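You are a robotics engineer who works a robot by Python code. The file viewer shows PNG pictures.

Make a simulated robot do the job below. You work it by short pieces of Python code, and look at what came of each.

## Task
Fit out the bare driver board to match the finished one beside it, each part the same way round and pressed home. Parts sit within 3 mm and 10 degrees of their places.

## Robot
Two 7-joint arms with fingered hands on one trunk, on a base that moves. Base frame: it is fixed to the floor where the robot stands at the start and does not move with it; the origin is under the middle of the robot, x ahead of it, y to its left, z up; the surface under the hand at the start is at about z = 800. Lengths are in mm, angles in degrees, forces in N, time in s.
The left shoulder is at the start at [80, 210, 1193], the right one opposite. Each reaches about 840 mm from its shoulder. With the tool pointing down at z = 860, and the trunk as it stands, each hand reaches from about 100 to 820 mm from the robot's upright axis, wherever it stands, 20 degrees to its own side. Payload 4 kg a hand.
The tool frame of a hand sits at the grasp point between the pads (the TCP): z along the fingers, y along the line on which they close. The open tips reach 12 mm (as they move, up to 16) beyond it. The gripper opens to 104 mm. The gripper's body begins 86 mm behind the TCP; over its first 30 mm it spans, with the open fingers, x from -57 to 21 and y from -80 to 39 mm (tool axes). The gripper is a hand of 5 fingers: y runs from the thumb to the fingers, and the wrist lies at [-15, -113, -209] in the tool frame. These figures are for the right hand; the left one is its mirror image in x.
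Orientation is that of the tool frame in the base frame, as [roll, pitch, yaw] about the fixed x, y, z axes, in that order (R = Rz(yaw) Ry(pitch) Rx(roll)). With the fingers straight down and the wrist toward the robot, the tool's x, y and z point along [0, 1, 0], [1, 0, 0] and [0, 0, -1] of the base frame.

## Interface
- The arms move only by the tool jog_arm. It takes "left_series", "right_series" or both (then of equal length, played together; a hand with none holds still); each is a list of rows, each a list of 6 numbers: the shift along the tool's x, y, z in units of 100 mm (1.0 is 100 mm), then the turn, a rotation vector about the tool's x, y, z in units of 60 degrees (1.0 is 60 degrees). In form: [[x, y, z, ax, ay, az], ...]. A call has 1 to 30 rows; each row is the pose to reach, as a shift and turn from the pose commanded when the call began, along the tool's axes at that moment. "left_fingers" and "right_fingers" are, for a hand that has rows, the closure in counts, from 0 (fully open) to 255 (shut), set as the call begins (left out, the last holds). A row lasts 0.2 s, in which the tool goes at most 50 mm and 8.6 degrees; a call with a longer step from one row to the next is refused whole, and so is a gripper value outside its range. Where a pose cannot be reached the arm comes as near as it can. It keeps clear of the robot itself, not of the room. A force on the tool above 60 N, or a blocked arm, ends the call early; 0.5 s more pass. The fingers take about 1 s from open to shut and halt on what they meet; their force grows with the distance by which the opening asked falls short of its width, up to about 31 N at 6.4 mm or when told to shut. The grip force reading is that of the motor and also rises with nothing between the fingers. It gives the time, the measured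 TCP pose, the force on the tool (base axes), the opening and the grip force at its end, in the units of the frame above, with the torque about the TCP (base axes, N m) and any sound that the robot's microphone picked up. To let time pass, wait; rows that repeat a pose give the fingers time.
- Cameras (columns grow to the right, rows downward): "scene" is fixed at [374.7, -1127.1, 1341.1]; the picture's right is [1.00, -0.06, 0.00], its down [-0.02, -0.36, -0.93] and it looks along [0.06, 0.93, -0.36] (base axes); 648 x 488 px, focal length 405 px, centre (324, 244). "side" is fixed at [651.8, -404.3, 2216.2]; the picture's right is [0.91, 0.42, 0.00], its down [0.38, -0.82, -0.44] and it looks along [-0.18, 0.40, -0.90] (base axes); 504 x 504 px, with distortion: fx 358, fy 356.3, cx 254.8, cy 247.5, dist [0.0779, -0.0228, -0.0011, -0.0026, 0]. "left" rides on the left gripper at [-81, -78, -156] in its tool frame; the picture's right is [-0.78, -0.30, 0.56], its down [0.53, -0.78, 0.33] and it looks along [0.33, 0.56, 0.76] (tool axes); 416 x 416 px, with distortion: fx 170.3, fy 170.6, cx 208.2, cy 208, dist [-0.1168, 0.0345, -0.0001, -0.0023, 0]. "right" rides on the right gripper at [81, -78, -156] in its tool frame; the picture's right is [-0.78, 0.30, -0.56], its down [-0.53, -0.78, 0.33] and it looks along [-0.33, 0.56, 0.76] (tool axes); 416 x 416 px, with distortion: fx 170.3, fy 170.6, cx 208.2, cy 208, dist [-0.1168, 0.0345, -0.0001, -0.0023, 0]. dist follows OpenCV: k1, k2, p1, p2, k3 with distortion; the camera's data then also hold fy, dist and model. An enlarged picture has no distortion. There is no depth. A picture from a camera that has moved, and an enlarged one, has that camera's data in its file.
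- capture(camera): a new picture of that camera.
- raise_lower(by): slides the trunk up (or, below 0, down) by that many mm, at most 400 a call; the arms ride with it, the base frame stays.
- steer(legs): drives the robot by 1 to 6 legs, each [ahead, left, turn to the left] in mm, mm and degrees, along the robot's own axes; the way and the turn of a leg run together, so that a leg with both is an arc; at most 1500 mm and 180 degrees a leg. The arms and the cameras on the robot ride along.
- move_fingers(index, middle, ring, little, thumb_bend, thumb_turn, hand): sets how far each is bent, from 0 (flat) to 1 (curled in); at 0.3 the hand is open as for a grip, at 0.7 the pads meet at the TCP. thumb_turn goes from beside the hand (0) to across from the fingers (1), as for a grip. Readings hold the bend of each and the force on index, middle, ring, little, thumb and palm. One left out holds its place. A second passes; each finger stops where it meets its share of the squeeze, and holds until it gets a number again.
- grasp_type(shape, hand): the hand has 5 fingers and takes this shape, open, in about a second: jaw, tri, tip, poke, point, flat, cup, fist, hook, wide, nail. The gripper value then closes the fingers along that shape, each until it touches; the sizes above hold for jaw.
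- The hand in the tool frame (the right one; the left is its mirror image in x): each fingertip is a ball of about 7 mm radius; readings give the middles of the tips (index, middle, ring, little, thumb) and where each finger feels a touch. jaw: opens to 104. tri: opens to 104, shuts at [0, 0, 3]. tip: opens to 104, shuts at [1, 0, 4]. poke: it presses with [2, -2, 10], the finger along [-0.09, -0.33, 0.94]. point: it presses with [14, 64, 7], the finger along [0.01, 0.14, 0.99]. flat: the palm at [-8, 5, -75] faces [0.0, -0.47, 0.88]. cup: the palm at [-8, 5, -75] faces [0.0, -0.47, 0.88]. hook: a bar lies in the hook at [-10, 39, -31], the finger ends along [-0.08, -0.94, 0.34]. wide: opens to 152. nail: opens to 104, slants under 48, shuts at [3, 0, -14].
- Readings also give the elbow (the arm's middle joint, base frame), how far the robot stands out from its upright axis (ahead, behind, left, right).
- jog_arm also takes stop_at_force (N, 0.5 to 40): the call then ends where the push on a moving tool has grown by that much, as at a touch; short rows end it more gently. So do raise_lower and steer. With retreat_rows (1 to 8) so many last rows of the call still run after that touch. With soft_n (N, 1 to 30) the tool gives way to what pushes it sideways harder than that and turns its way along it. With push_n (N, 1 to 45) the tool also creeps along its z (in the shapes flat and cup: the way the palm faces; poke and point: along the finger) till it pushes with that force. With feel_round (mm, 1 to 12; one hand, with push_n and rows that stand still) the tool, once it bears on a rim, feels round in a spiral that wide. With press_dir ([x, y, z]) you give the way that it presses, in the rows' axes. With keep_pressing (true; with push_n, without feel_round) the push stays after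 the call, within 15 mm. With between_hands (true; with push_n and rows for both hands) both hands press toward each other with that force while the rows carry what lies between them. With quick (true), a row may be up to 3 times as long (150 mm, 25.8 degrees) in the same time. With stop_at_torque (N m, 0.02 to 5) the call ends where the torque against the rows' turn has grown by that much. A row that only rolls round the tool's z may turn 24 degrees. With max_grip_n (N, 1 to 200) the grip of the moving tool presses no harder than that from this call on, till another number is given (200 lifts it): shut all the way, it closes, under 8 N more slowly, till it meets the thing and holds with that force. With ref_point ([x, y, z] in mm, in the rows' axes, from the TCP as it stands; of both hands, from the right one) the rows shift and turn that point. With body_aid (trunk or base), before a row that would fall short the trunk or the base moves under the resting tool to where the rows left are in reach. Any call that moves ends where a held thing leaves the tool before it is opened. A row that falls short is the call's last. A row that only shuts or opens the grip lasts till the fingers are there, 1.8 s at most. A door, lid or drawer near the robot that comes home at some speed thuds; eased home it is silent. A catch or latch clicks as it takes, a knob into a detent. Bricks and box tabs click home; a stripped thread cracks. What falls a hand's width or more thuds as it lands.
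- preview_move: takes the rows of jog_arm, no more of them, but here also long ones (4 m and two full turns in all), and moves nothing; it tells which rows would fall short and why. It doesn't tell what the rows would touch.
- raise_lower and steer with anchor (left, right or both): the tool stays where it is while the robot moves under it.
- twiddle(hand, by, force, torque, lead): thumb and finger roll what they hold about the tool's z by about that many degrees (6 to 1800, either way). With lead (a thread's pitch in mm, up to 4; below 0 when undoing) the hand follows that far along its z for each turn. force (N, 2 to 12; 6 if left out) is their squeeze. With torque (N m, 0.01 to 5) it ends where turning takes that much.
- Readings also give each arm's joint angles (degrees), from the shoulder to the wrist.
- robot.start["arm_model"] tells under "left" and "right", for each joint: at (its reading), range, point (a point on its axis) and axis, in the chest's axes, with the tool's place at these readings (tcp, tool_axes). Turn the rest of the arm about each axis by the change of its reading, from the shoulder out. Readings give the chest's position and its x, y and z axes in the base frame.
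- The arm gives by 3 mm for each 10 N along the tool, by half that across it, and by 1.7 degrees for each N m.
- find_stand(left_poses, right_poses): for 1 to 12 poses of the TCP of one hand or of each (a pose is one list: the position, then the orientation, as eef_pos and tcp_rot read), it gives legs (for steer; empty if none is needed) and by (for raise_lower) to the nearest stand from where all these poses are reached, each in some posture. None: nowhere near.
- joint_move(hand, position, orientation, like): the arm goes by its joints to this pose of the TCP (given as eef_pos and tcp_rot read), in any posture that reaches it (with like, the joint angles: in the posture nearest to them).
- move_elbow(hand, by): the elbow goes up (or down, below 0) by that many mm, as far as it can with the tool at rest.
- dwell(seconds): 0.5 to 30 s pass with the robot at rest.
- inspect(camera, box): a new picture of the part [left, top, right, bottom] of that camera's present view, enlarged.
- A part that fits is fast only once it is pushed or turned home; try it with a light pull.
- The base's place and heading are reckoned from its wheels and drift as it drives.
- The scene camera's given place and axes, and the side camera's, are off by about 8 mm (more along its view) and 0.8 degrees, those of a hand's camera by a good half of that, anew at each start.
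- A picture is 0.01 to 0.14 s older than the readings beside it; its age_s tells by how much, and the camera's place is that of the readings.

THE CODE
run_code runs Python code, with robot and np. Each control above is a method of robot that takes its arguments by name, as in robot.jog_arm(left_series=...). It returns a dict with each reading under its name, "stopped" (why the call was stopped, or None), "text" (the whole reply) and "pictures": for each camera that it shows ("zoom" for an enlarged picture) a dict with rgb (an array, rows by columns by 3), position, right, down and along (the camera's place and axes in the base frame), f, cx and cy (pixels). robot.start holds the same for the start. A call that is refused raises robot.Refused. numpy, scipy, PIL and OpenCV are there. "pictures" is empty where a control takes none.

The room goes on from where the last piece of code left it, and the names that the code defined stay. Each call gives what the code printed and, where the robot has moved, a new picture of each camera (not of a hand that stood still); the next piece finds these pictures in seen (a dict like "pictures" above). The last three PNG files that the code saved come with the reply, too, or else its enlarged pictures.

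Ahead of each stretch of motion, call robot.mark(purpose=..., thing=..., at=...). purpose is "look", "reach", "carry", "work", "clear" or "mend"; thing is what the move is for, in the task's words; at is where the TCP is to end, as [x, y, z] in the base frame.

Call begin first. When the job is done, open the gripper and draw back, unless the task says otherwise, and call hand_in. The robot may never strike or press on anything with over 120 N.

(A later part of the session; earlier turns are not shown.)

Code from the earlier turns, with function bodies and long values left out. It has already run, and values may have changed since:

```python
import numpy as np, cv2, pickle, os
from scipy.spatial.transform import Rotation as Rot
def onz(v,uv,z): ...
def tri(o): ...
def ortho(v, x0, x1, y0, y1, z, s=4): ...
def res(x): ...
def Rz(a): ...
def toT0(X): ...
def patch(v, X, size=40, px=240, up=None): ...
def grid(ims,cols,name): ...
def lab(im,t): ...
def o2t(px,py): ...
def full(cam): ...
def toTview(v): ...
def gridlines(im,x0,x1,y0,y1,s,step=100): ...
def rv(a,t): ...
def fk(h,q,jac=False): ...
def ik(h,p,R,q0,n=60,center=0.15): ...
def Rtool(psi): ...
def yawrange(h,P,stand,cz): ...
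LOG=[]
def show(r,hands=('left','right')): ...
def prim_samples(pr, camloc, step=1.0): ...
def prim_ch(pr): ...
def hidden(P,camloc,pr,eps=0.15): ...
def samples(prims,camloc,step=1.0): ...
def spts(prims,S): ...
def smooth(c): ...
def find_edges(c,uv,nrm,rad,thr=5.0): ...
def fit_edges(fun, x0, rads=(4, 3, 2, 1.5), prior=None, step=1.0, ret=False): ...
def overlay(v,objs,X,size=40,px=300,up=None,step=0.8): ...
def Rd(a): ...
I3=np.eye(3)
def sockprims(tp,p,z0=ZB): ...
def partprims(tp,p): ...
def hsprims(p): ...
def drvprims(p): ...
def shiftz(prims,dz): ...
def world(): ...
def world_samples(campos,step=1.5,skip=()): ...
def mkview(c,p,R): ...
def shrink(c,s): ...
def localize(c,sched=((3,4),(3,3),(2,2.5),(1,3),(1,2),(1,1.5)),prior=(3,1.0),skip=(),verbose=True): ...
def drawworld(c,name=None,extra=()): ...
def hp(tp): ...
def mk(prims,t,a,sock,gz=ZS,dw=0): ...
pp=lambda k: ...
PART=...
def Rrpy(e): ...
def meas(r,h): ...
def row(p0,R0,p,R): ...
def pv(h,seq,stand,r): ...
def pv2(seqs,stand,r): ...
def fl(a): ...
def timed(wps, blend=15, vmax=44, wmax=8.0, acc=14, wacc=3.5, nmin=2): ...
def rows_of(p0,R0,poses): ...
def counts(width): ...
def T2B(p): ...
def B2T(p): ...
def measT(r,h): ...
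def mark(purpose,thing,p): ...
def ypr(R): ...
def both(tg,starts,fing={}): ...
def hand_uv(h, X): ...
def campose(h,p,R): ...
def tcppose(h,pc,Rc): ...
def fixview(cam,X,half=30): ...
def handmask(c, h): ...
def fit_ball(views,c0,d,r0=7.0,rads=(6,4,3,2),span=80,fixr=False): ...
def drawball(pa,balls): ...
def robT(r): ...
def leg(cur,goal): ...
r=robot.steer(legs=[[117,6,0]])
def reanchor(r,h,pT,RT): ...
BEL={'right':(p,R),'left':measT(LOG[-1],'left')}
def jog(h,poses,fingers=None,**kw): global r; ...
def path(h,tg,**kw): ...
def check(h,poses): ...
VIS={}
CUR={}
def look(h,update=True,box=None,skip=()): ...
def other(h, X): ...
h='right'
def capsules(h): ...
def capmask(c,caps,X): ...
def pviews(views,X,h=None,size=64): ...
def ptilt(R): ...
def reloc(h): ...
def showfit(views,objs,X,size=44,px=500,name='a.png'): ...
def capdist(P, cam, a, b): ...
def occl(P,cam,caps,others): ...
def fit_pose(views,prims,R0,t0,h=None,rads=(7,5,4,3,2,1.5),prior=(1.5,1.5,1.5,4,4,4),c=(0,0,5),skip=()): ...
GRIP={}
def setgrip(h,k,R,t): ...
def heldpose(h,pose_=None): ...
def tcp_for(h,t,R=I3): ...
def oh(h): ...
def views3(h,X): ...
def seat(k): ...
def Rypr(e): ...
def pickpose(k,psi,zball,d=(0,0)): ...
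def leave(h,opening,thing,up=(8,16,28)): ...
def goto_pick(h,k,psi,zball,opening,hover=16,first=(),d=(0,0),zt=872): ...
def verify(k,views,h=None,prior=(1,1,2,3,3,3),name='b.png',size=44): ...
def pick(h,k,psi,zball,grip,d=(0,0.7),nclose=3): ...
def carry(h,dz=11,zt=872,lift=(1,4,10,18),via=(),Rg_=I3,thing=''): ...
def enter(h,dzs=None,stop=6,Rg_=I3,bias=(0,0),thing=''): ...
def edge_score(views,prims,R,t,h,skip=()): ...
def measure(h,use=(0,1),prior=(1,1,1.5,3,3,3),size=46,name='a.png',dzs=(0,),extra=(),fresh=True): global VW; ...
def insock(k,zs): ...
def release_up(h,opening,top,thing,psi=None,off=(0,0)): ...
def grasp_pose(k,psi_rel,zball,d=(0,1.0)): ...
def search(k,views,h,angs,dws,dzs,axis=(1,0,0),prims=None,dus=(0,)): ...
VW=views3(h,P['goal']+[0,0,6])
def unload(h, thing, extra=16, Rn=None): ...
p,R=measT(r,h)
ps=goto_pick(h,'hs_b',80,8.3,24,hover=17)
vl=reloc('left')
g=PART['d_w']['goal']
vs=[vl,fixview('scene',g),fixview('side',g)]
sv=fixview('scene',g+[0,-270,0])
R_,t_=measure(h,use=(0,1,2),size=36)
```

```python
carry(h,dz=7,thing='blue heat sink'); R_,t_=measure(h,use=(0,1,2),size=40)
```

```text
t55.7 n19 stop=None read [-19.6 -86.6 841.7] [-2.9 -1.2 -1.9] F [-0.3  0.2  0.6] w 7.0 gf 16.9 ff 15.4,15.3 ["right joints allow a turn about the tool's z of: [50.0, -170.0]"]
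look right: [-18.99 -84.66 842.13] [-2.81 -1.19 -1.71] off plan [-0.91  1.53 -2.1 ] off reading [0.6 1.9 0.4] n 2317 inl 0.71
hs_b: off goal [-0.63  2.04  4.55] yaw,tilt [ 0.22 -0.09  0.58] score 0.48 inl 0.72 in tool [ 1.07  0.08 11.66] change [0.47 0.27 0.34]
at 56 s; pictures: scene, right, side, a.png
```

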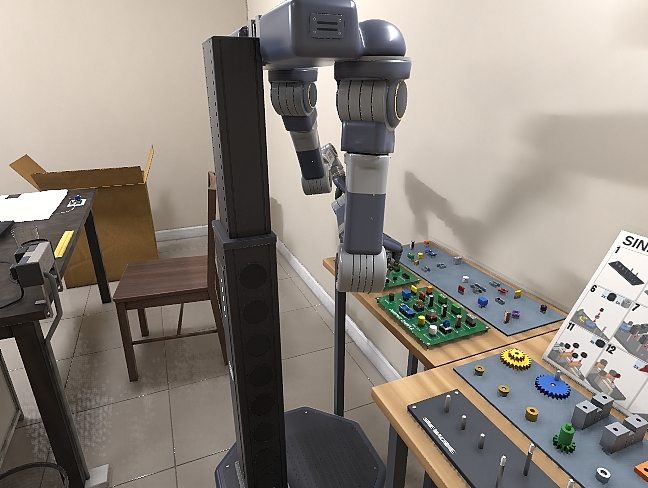

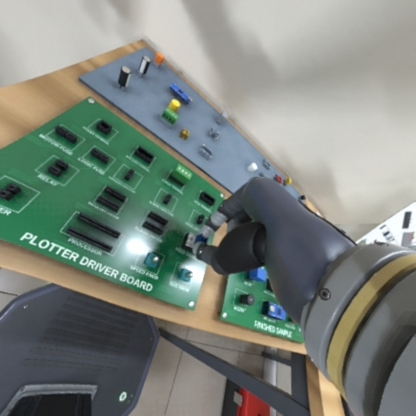

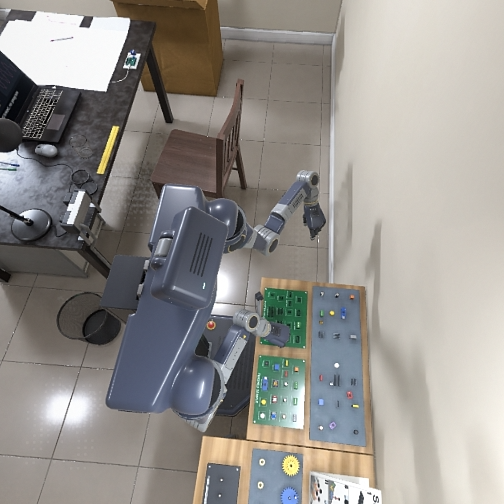

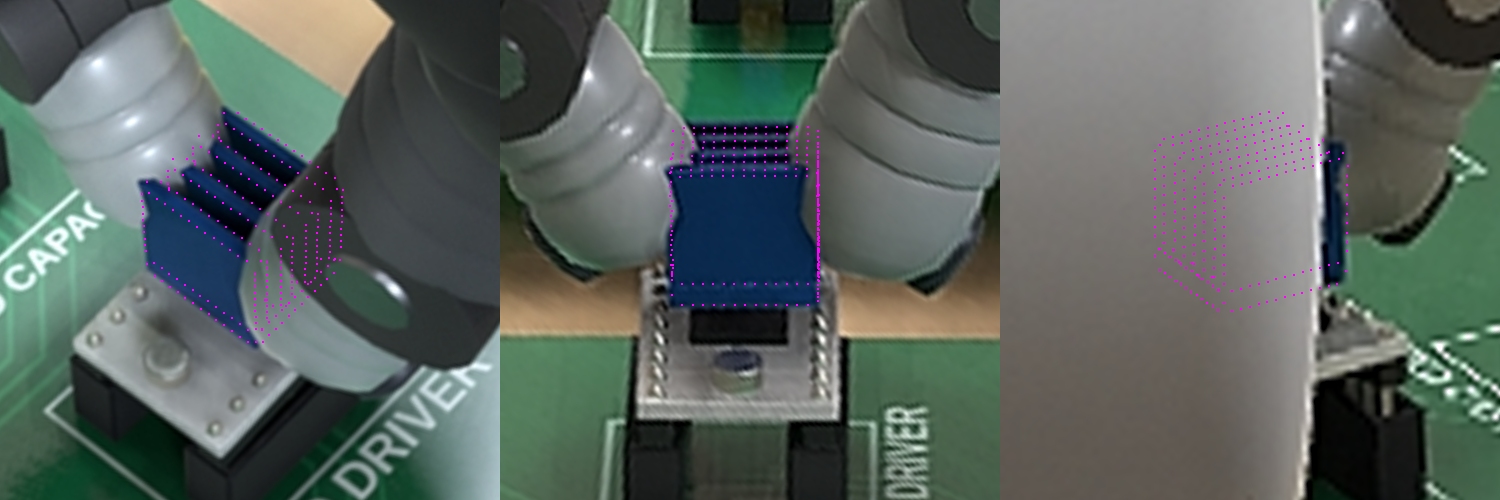

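```python
HS=hsprims([11.8,11.7,10.5,1.4])
for k in('hs_b','hs_g','hs_s'): PART[k]['prims']=HS
enter(h,dzs=[4,3.2,2,1,0,-1],stop=4,bias=(0,0.3),thing='blue heat sink'); R_,t_=measure(h,size=40)
verify('d_w',VW[:2],h,name=None);
```

```text
t57.2 n6 stop=None read [-18.5 -87.7 839.9] [-3.4 -1.6 -1.9] F [-1.1 -0.2  3.1] w 7.0 gf 16.0 ff 15.1,16.1 ["right joints allow a turn about the tool's z of: [50.0, -280.0]", 'heard: snap']
look right: [-18.52 -86.3  838.91] [-3.25 -1.58 -1.93] off plan [-0.03  0.12  2.33] off reading [ 0.   1.4 -1. ] n 2266 inl 0.73
hs_b: off goal [-0.78  0.92  1.52] yaw,tilt [-2.63  0.02  2.43] score 0.62 inl 0.66 in tool [ 1.59 -0.65 11.43] change [ 0.52 -0.73 -0.23]
d_w: moved [-0.17  0.11  0.39] yaw,tilt [ 0.37 -4.89  0.25] inl 0.72 sd [0.04 0.06 0.09 0.54 0.58 0.37]
at 57 s; pictures: scene, right, side, a.png
```

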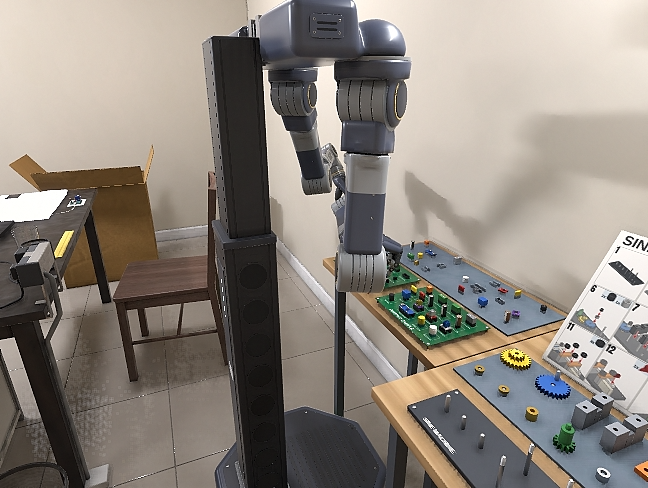

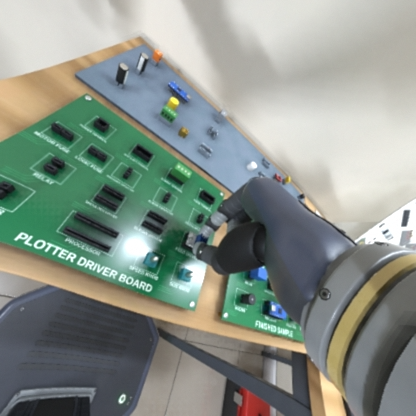

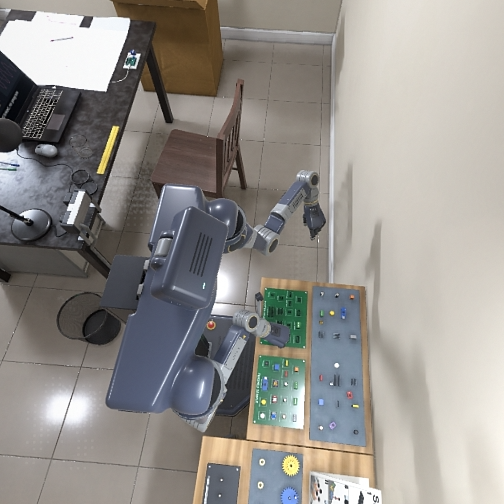

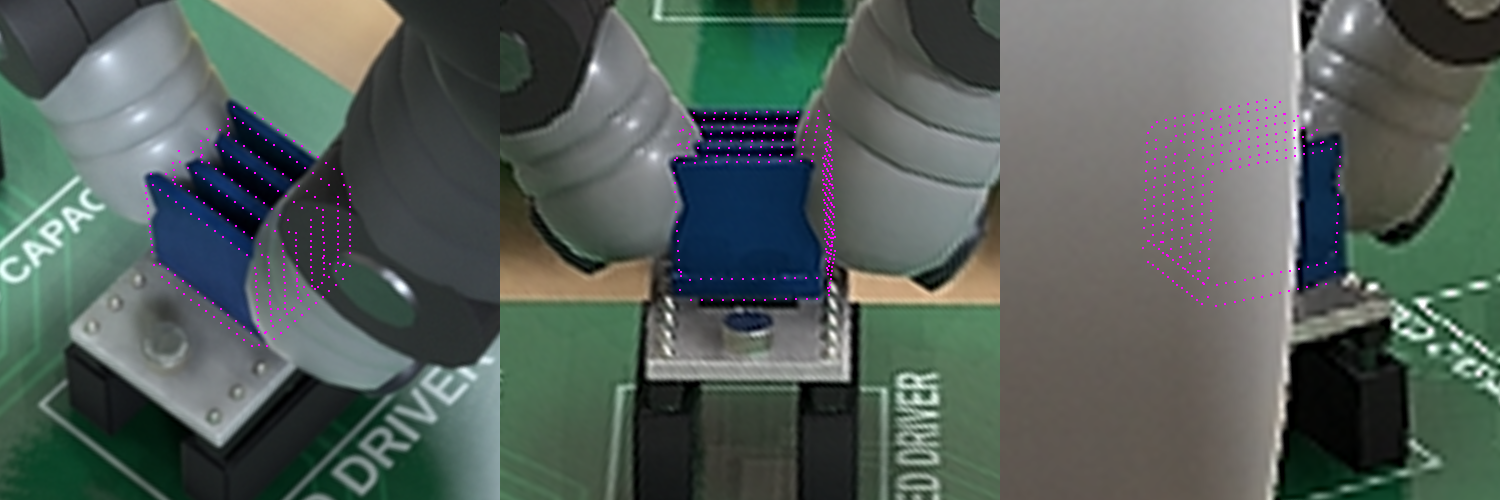

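```python
p,R=BEL[h]
jog(h,[(p+[0,-0.8,0],R)]*6,push_n=20,max_grip_n=24,fingers=255,press_dir=fl(R.T@[0,0,-1])); look(h,update=False); print(r['right_fingertips'])
R_,t_=measure(h,size=40,dzs=(0,1,2)); R2,t2=search('d_w',VW[:2],h,(-5,0,3),(0,),(-0.3,0.8)); grid([patch(v,t2+[0,0,5],40,500) for v in VW],3,'b.png')
```

```text
t58.6 n6 stop=None read [-18.1 -88.8 834.4] [-3.4 -2.2 -1.4] F [-2.9 -1.9 18.6] w 7.5 gf 24.1 ff 23.8,27.3 ["right joints allow a turn about the tool's z of: [60.0, -180.0]"]
look right: [-17.79 -86.21 834.01] [-3.29 -2.19 -1.39] off plan [ 0.69  1.01 -2.57] off reading [ 0.3  2.6 -0.4] n 2224 inl 0.72
[[1.6, 9.4, 2.9], [-7.9, -3.2, -58.3], [-26.3, -4.5, -66.3], [-37.0, -5.3, -70.6], [0.0, -10.2, 3.5]]
hs_b: off goal [ 0.14  0.36 -1.57] yaw,tilt [-1.64  0.22  1.66] score 0.51 inl 0.72 in tool [ 0.8  -0.47  9.64] change [-0.79  0.18 -1.78]
0.6 [-0.11  0.12 -0.35] [0.1 0.4 1.1]
0.6 [-0.12  0.12 -0.35] [0.  0.5 1.1]
0.59 [-0.22  0.69  0.24] [-0.3 -2.1  1.3]
at 59 s; pictures: scene, right, side, a.png, b.png
```

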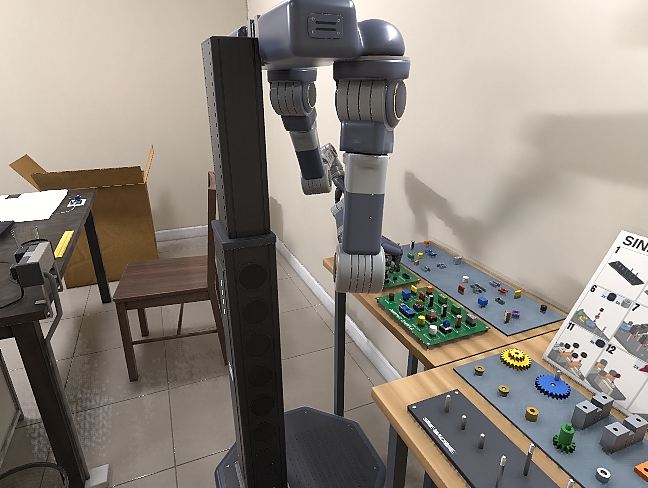

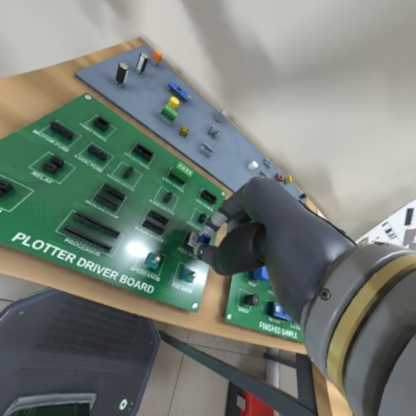

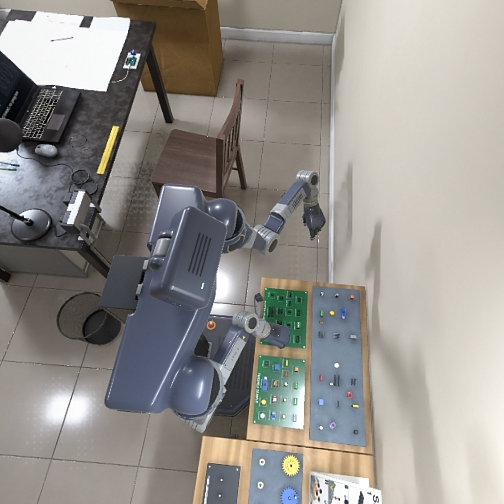

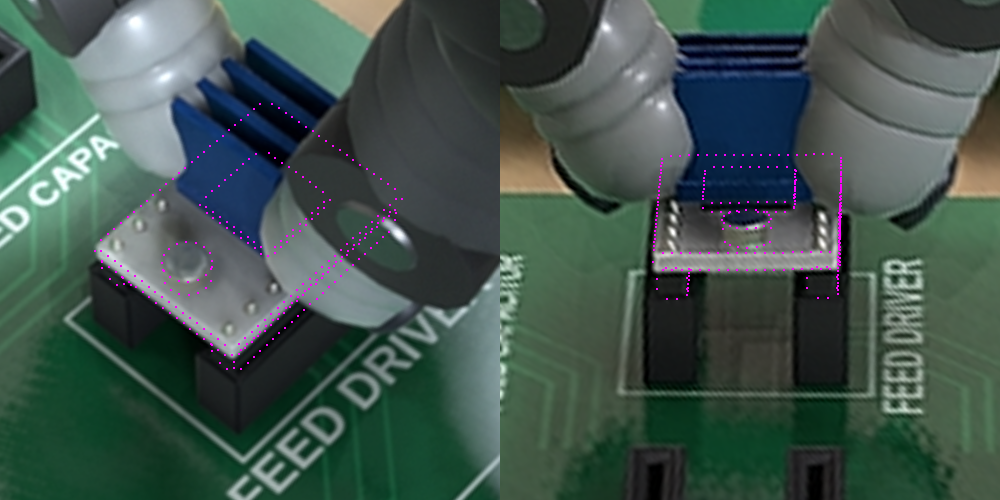

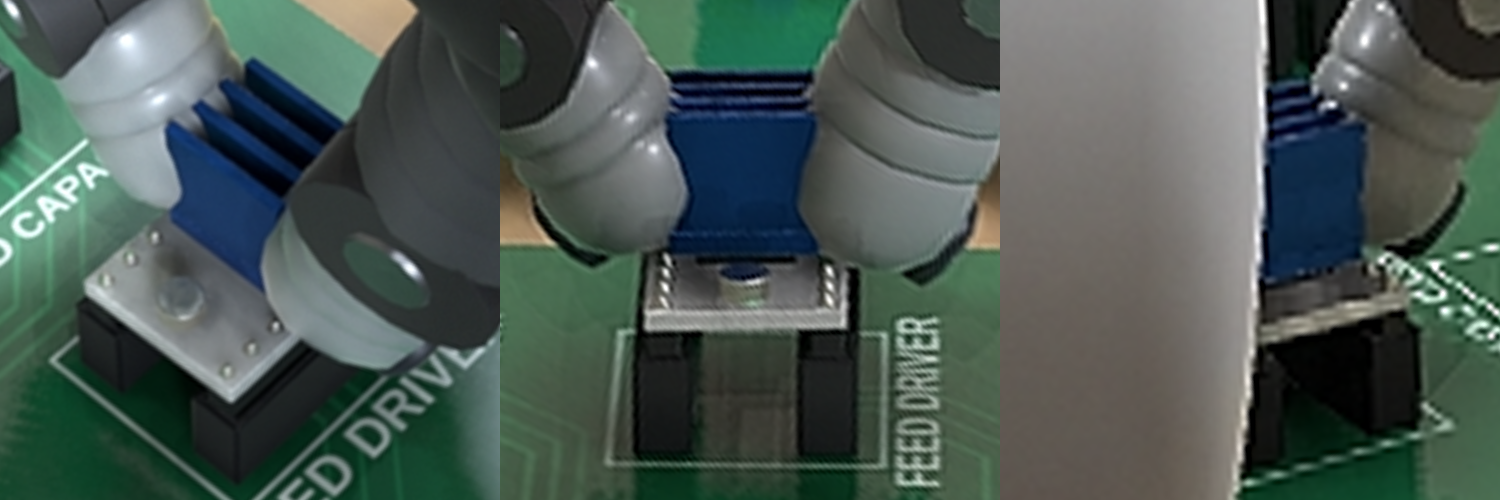

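```python
p,R=BEL[h]; BEL[h]=(np.r_[p[:2],VIS[h][0][2]-8.4],R); p=BEL[h][0]
jog(h,[(p+[0,0,a],R) for a in(5,9,11,11)]); look(h,update=False); print([l for l in r['text'].split('\n') if 'mean' in l])
R_,t_=measure(h,size=40,dzs=(0,-1,-2))
```

```text
t59.5 n4 stop=None read [-17.9 -87.8 835.3] [-3.3 -1.8 -1.8] F [-0.5  3.2 -1.3] w 6.4 gf 24.5 ff 21.6,21.8 ["right joints allow a turn about the tool's z of: [50.0, -280.0]"]
look right: [-17.93 -86.77 835.77] [-3.25 -1.7  -1.78] off plan [ 0.55  0.45 -0.84] off reading [0.  1.  0.5] n 2224 inl 0.72
[]
hs_b: off goal [-1.13  0.82  0.24] yaw,tilt [-3.38  5.28  4.71] score 0.67 inl 0.65 in tool [ 1.83 -1.57  9.53] change [ 1.03 -1.1  -0.11]
at 60 s; pictures: scene, side, a.png
```

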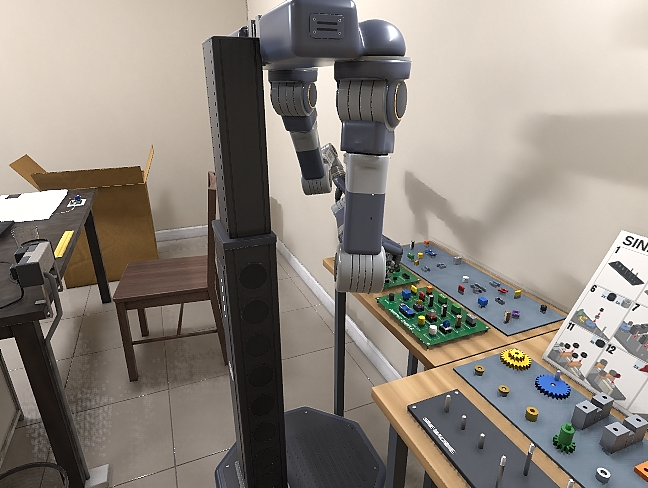

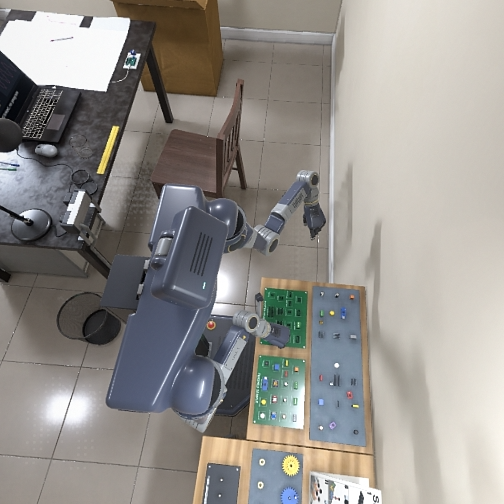

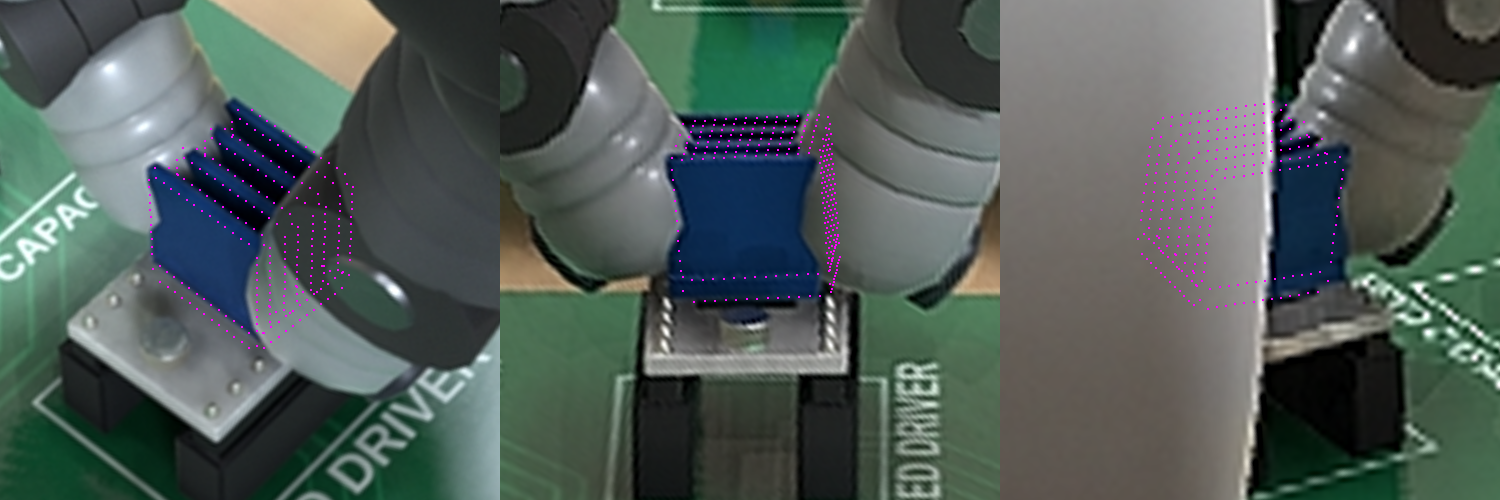

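```python
def release_go(h,opening,nxt=None,thing='',relief=0,hold=2,**kw):
    # open first, then rise and travel on to the next part
    p,R=BEL[h]; first=[(p+[0,0,relief],R)]*hold+[(p+[0,0,relief+a],R) for a in(4,12,24)]
    ps=goto_pick(h,*nxt,opening,first=first,**kw); mark('reach',thing,ps[-1][0]); jog(h,ps,fingers=counts(opening)); look(h)
seat('hs_b'); seat('d_w')
release_go(h,23,('hs_s',82.4,9.0),'silver heat sink',relief=-0.5,hold=3,hover=17)
vl=reloc('left'); g=PART['d_w']['goal']; vs=[vl,fixview('scene',g),fixview('side',g)]
verify('d_w',vs,name=None); verify('hs_b',vs,name=None)
sv=fixview('scene',g+[0,-270,0])
grid([patch(vs[1],g+[0,0,6],36,400),patch(sv,g+[0,-270,6],36,400),patch(vl,g+[0,0,6],36,400),patch(vs[2],g+[0,0,6],36,400)],4,'b.png')
verify('hs_s',[CUR[h],vl],h,name='a.png',size=50,prior=(1,1,.3,1,1,3));
```

```text
t65.0 n21 stop=None read [ 184.2 -230.6  836.5] [82.3  0.   0.1] F [-0.3 -0.4 -0.2] w 23.6 gf 0.1 ff 0.0,0.1 ["right joints allow a turn about the tool's z of: [240.0, -100.0]"]
look right: [ 183.46 -229.91  835.51] [82.23  0.05  0.19] off plan [-0.94 -2.01  0.21] off reading [-0.8  0.7 -1. ] n 1985 inl 0.69
d_w: moved [-0.04 -0.36 -0.42] yaw,tilt [ 0.6  -0.48  0.78] inl 0.82 sd [0.03 0.08 0.05 0.33 0.46 0.25]
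hs_b: moved [-0.06 -0.26  0.12] yaw,tilt [-2.94  0.06  0.86] inl 0.74 sd [0.03 0.05 0.02 0.36 0.32 0.35]
hs_s: moved [-0.17 -0.08  0.04] yaw,tilt [83.11 -0.17  0.41] inl 0.72 sd [0.04 0.04 0.07 0.41 0.3  0.28]
at 65 s; pictures: scene, right, side, b.png, a.png
```

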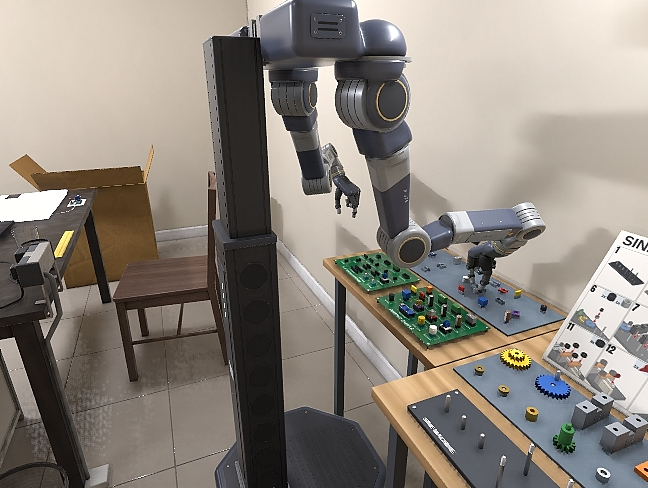

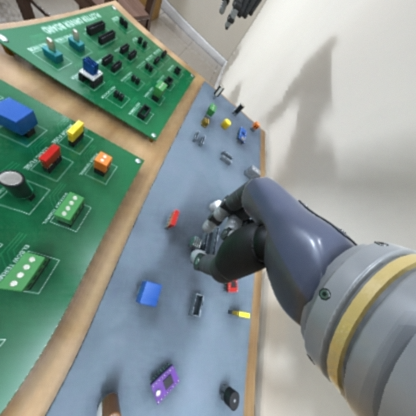

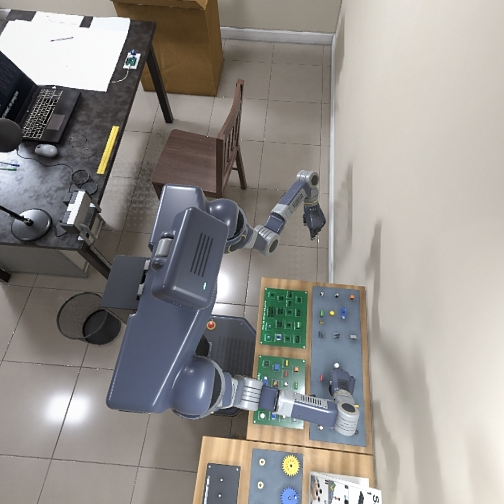

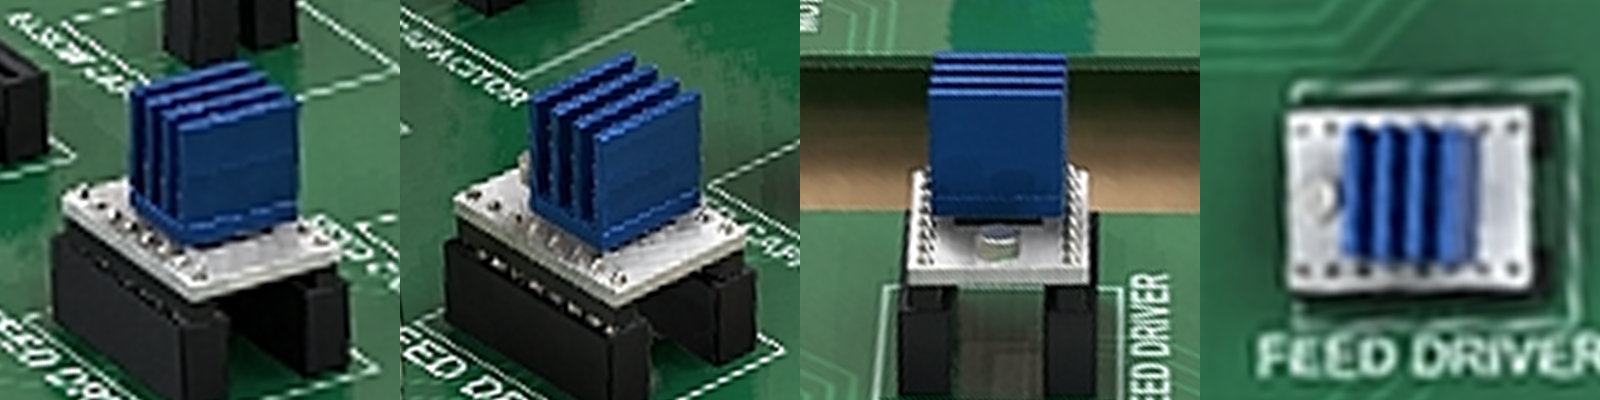

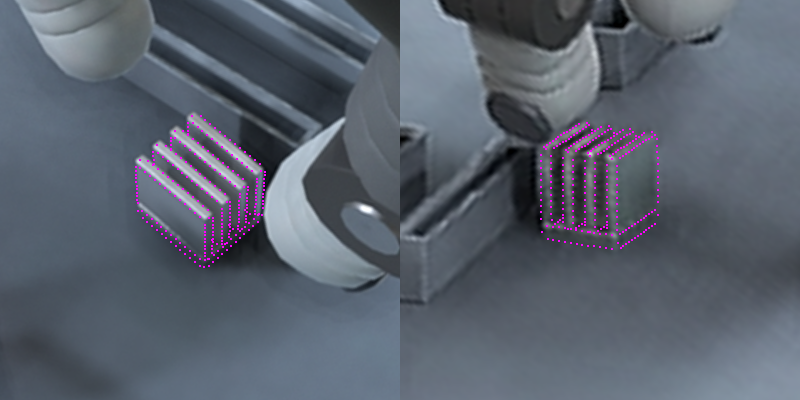

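```python
PART['hs_s']['t']+=[-0.1,0,0]
mark('reach','silver heat sink',pickpose('hs_s',82.7,8.9)[0])
pick(h,'hs_s',82.7,8.9,16,d=(0.2,0.6),nclose=4); R_,t_=measure(h,use=(0,1,2),size=36)
```

```text
t66.2 n4 stop=None read [ 185.7 -227.5  818.8] [82.7  0.4 -0.2] F [-0.9  0.   0.9] w 23.6 gf 0.1 ff 0.6,0.0 ["right joints allow a turn about the tool's z of: [240.0, -100.0]"]
look right: [ 184.95 -227.97  818.57] [82.72  0.33 -0.18] off plan [ 0.78 -0.69  0.37] off reading [-0.7 -0.4 -0.2] n 1621 inl 0.63
t67.5 n4 stop=None read [ 185.3 -227.1  818.6] [82.7 -0.3  0.1] F [-0.8  0.5  1.3] w 4.0 gf 16.5 ff 15.7,15.3 ["right joints allow a turn about the tool's z of: [240.0, -100.0]"]
look right: [ 184.44 -227.51  818.42] [82.71 -0.24  0.19] off plan [ 0.26 -0.23  0.22] off reading [-0.9 -0.4 -0.2] n 1659 inl 0.62
[2.3, 7.8, 4.0] [-1.8, -12.8, 3.3]
hs_s: off goal [ 202.31 -195.89  -20.06] yaw,tilt [85.72 -2.98 -0.19] score 0.66 inl 0.70 in tool [-0.21 -2.43 12.57] change [-0.26 -1.97  0.05]
at 67 s; pictures: scene, right, side, a.png
```

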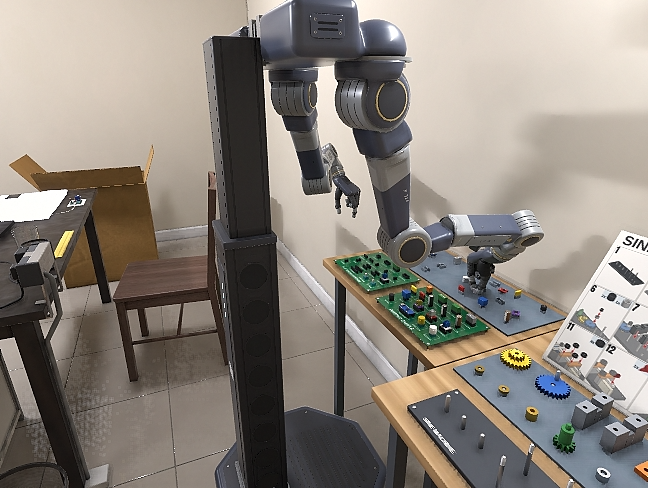

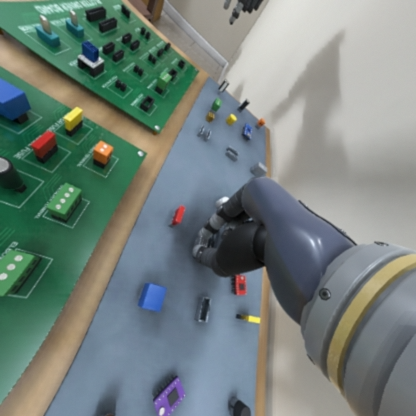

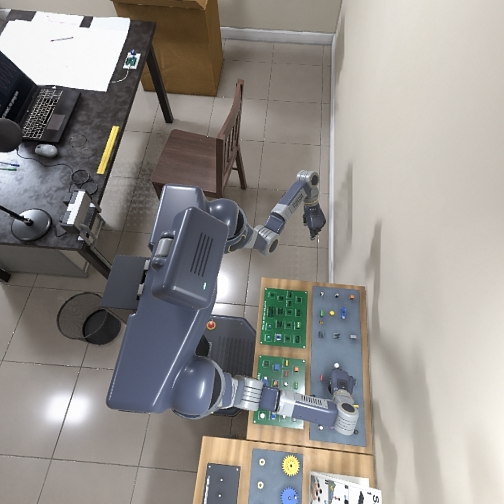

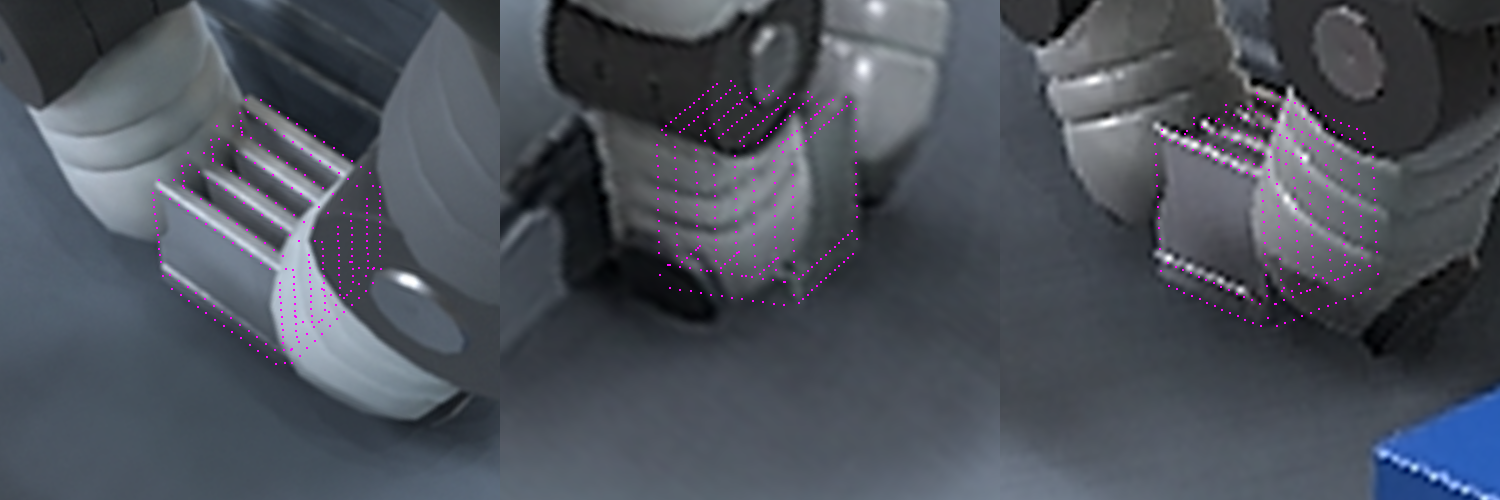

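```python
def tgt(k): P=PART[k]; return P.get('tgtR',I3),P.get('tgt',P['goal'])
def carry(h,dz=11,zt=872,lift=(1,4,10,18),via=(),thing='',bias=(0,0,0),fingers=None,**kw):
    k=GRIP[h][0]; Rg_,g=tgt(k); pg,Rg=tcp_for(h,g+[0,0,dz]+bias,Rg_); p,R=BEL[h]
    first=[(p+[0,0,a],R) for a in lift]; p1=first[-1][0]
    dv=pg-p; dv[2]=0; dv/=np.linalg.norm(dv); zt=max(zt,pg[2]+14)
    a=np.r_[p[:2]+dv[:2]*10,zt]; b=np.r_[pg[:2]-dv[:2]*10,zt]
    ps=first+timed([(p1,R),(a,R)]+list(via)+[(b,Rg),(pg+[0,0,8],Rg),(pg,Rg)])
    if len(ps)>30: raise RuntimeError('too long %d'%len(ps))
    check(h,ps); mark('carry',thing,pg); jog(h,ps,fingers=fingers,**kw); look(h)
def enter(h,dzs=None,stop=6,bias=(0,0),thing='',**kw):
    k=GRIP[h][0]; Rg_,g=tgt(k); z0=(heldpose(h)[1]-g)[2]
    dzs=dzs or [z0-0.7,min(z0-1.5,9),7.5,6,4.5,3.5]
    ps=[tcp_for(h,g+[bias[0],bias[1],dz],Rg_) for dz in dzs]
    mark('work',thing,ps[-1][0]); Rc=ps[-1][1]; jog(h,ps,stop_at_force=stop,**kw); look(h,update=False)
    if r['stopped']: BEL[h]=(np.r_[ps[-1][0][:2],VIS[h][0][2]],Rc)
def offs(k,R,t):
    Rg_,g=tgt(k); print('   to target',(Rg_.T@(t-g)).round(2),ptilt(Rg_.T@R).round(2))
D=PART['d_r']; PART['hs_s']['tgt']=D['t']+D['R']@[0,-2,5.4]; PART['hs_s']['tgtR']=D['R']
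carry(h,dz=8,zt=846,lift=(1,4,10),thing='silver heat sink'); R_,t_=measure(h,use=(0,1,2),size=46); offs('hs_s',R_,t_)
Rd_,td_=verify('d_r',VW,h,name=None); print(r['stands out'])
```

```text
t71.4 n17 stop=None read [ 250.3 -263.1  838.2] [ 9.6 -3.6  0.8] F [0.  0.  0.3] w 2.7 gf 16.3 ff 17.4,17.3 ["right joints allow a turn about the tool's z of: [140.0, -120.0]"]
look right: [ 249.31 -262.26  838.15] [ 9.6  -3.48  0.84] off plan [-0.91  0.1  -0.73] off reading [-1.   0.8 -0. ] n 811 inl 0.65
hs_s: off goal [ 264.79 -227.44   -0.04] yaw,tilt [10.76  4.21 -0.86] score 0.53 inl 0.63 in tool [ 1.05 -3.09 12.15] change [ 1.26 -0.66 -0.42]
   to target [-1.41  1.6   7.66] [-1.94  3.92 -1.76]
d_r: moved [-0.18  0.06 -0.13] yaw,tilt [11.7  -0.22  0.44] inl 0.64 sd [0.05 0.04 0.04 0.32 0.4  0.34]
[585.0, 270.0, 646.0, 294.0]
at 71 s; pictures: scene, right, side, a.png
```

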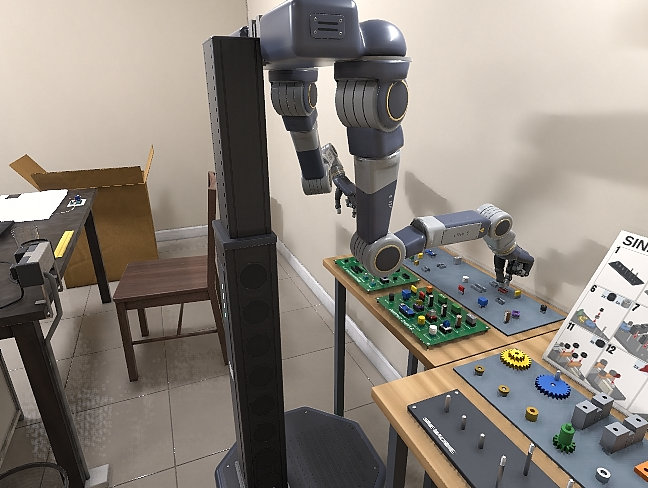

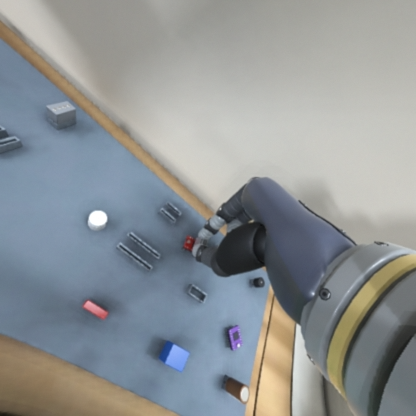

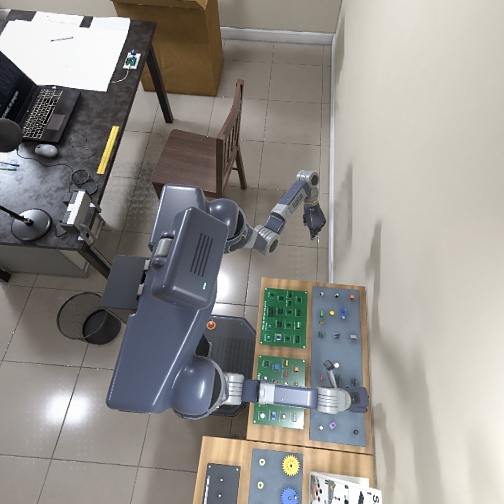

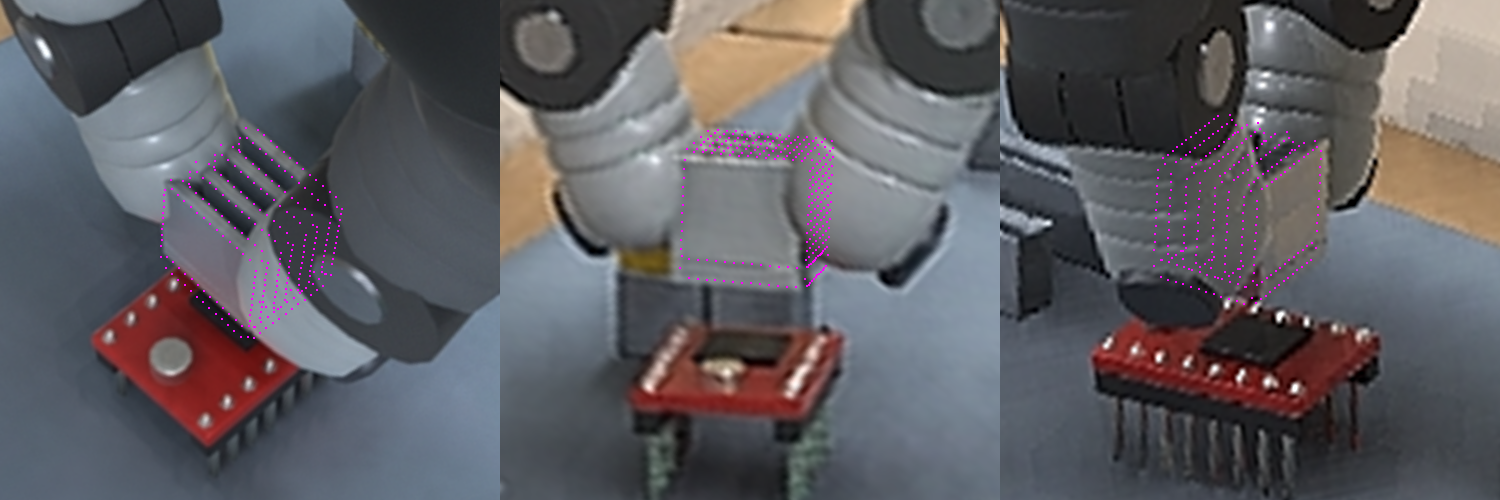

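```python
R0,t0_=heldpose(h); Rg_,g=tgt('hs_s'); pv_=pviews(VW,t0_+[0,0,4],None,60); res=[]
for a in(-2,2,6):
  for b in(-6,-2,2):
    for du in(-0.6,0.6):
        Ra=Rg_@Rot.from_rotvec(np.radians([a,b,0])).as_matrix(); ta=t0_+R0@[0,0,6]-Ra@[0,0,6]+[du,0,0]
        R,t,inl,sd=fit_pose(pv_,HS,Ra,ta,h,rads=(4,3,2,1.5),prior=(1,1,1,3,3,3)); res.append((edge_score(pv_,HS,R,t,h),R,t))
res.sort(key=lambda a:-a[0])
for s,R,t in res[:6]: print(round(s,3),end=''); offs('hs_s',R,t)
s,R_,t_=res[0]; showfit(VW,[(HS,R_,t_)],t_+[0,0,4],28,500); grid([patch(v,t_+[0,0,4],28,500) for v in VW],3,'b.png'); print(r['right_fingertips'])
```

```text
0.559   to target [-0.59  1.62  7.72] [-1.69  4.08 -2.44]
0.559   to target [-0.58  1.61  7.74] [-1.76  3.95 -2.17]
0.559   to target [-0.56  1.59  7.73] [-1.66  3.86 -2.27]
0.557   to target [-0.43  1.57  7.7 ] [-1.25  3.86 -3.52]
0.557   to target [-0.44  1.6   7.7 ] [-1.32  4.03 -3.48]
0.556   to target [-0.67  1.56  7.7 ] [-2.07  3.79 -1.19]
[[1.9, 9.2, 5.1], [-9.6, -2.1, -58.5], [-25.5, -3.9, -65.5], [-37.1, -6.0, -70.7], [0.0, -13.2, 3.2]]
at 71 s; pictures: a.png, b.png
```

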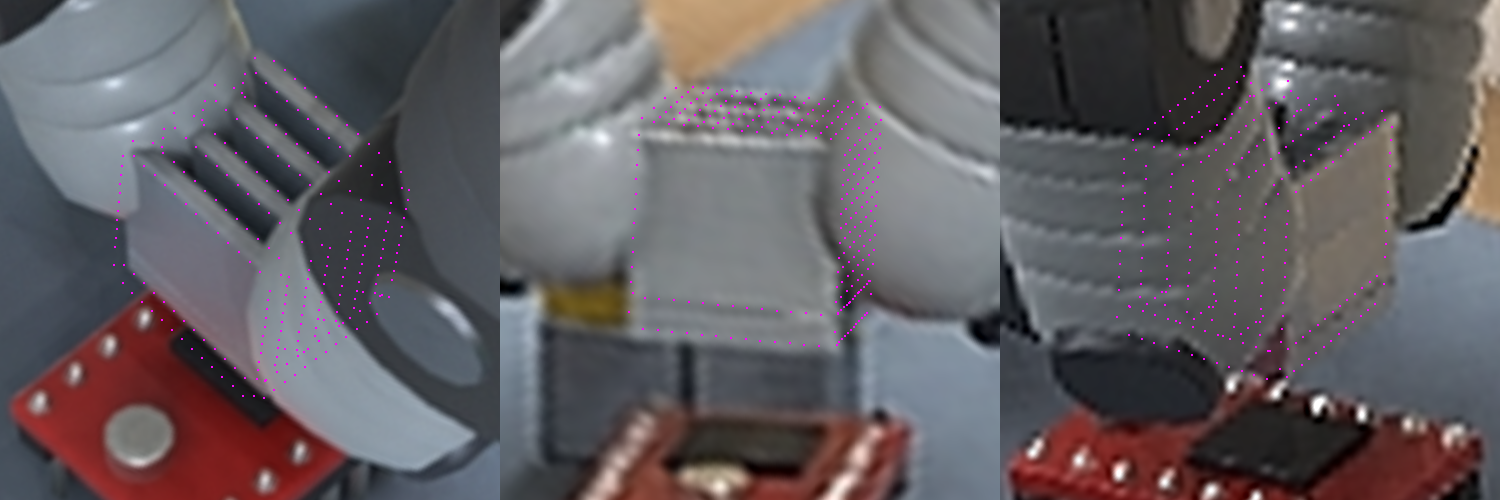

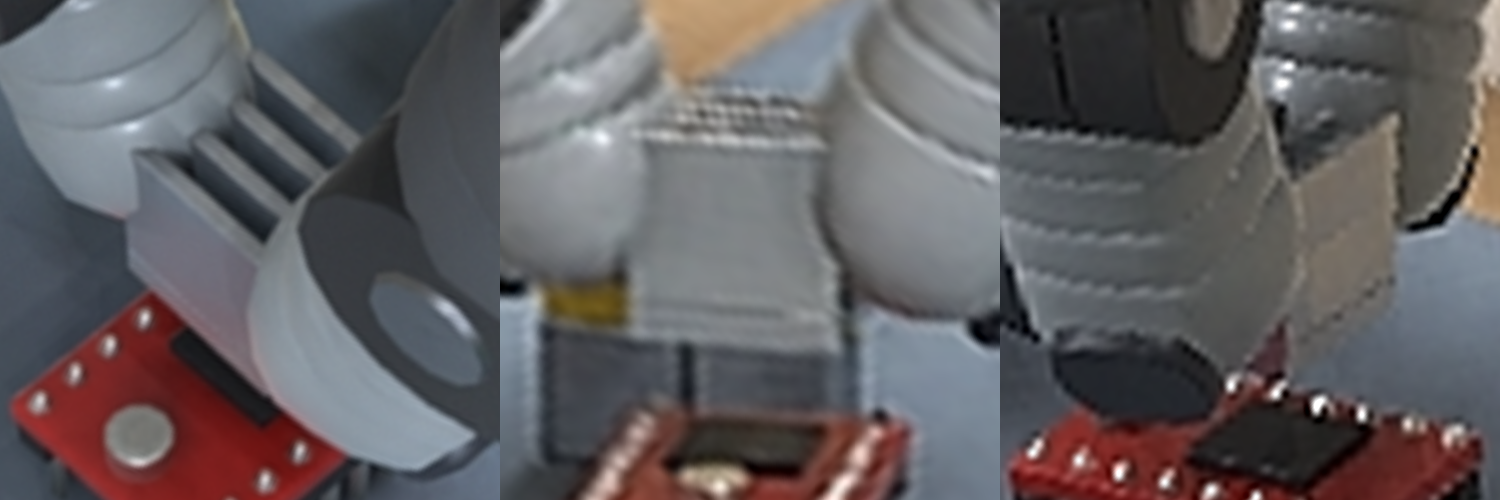

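```python
Rh=Rg_@Rot.from_rotvec(np.radians([3,-2.8,0])).as_matrix()@Rd(-1.5); setgrip(h,'hs_s',Rh,g+Rg_@[-0.8,1.35,7.7])
D['R']=Rd(12.2); PART['hs_s']['tgtR']=D['R']
enter(h,dzs=[6.5,4.5,2.5,1,0,-1,-2,-2.5],stop=7,thing='silver heat sink'); R_,t_=measure(h,use=(0,1,2),size=46); offs('hs_s',R_,t_)
Rd_,td_=verify('d_r',VW,h,name=None)
```

```text
t73.1 n8 stop=None read [ 251.2 -261.5  831.2] [10.6 -0.9 -2.1] F [-0.5  0.5  4.3] w 2.2 gf 15.9 ff 17.1,17.8 ["right joints allow a turn about the tool's z of: [120.0, -110.0]", 'heard: snap']
look right: [ 251.17 -261.89  830.49] [10.66 -1.05 -2.21] off plan [0.34 0.72 2.59] off reading [ 0.  -0.3 -0.7] n 777 inl 0.62
hs_s: off goal [ 266.57 -227.71   -7.42] yaw,tilt [13.08  3.66 -0.47] score 0.53 inl 0.63 in tool [ 1.11 -2.74 11.92] change [ 0.28 -0.27 -0.22]
   to target [0.26 0.95 0.28] [ 0.88  3.48 -1.23]
d_r: moved [-0.23  0.21 -0.17] yaw,tilt [13.27 -0.09  1.49] inl 0.60 sd [0.05 0.04 0.05 0.37 0.4  0.35]
at 73 s; pictures: scene, right, side, a.png
```

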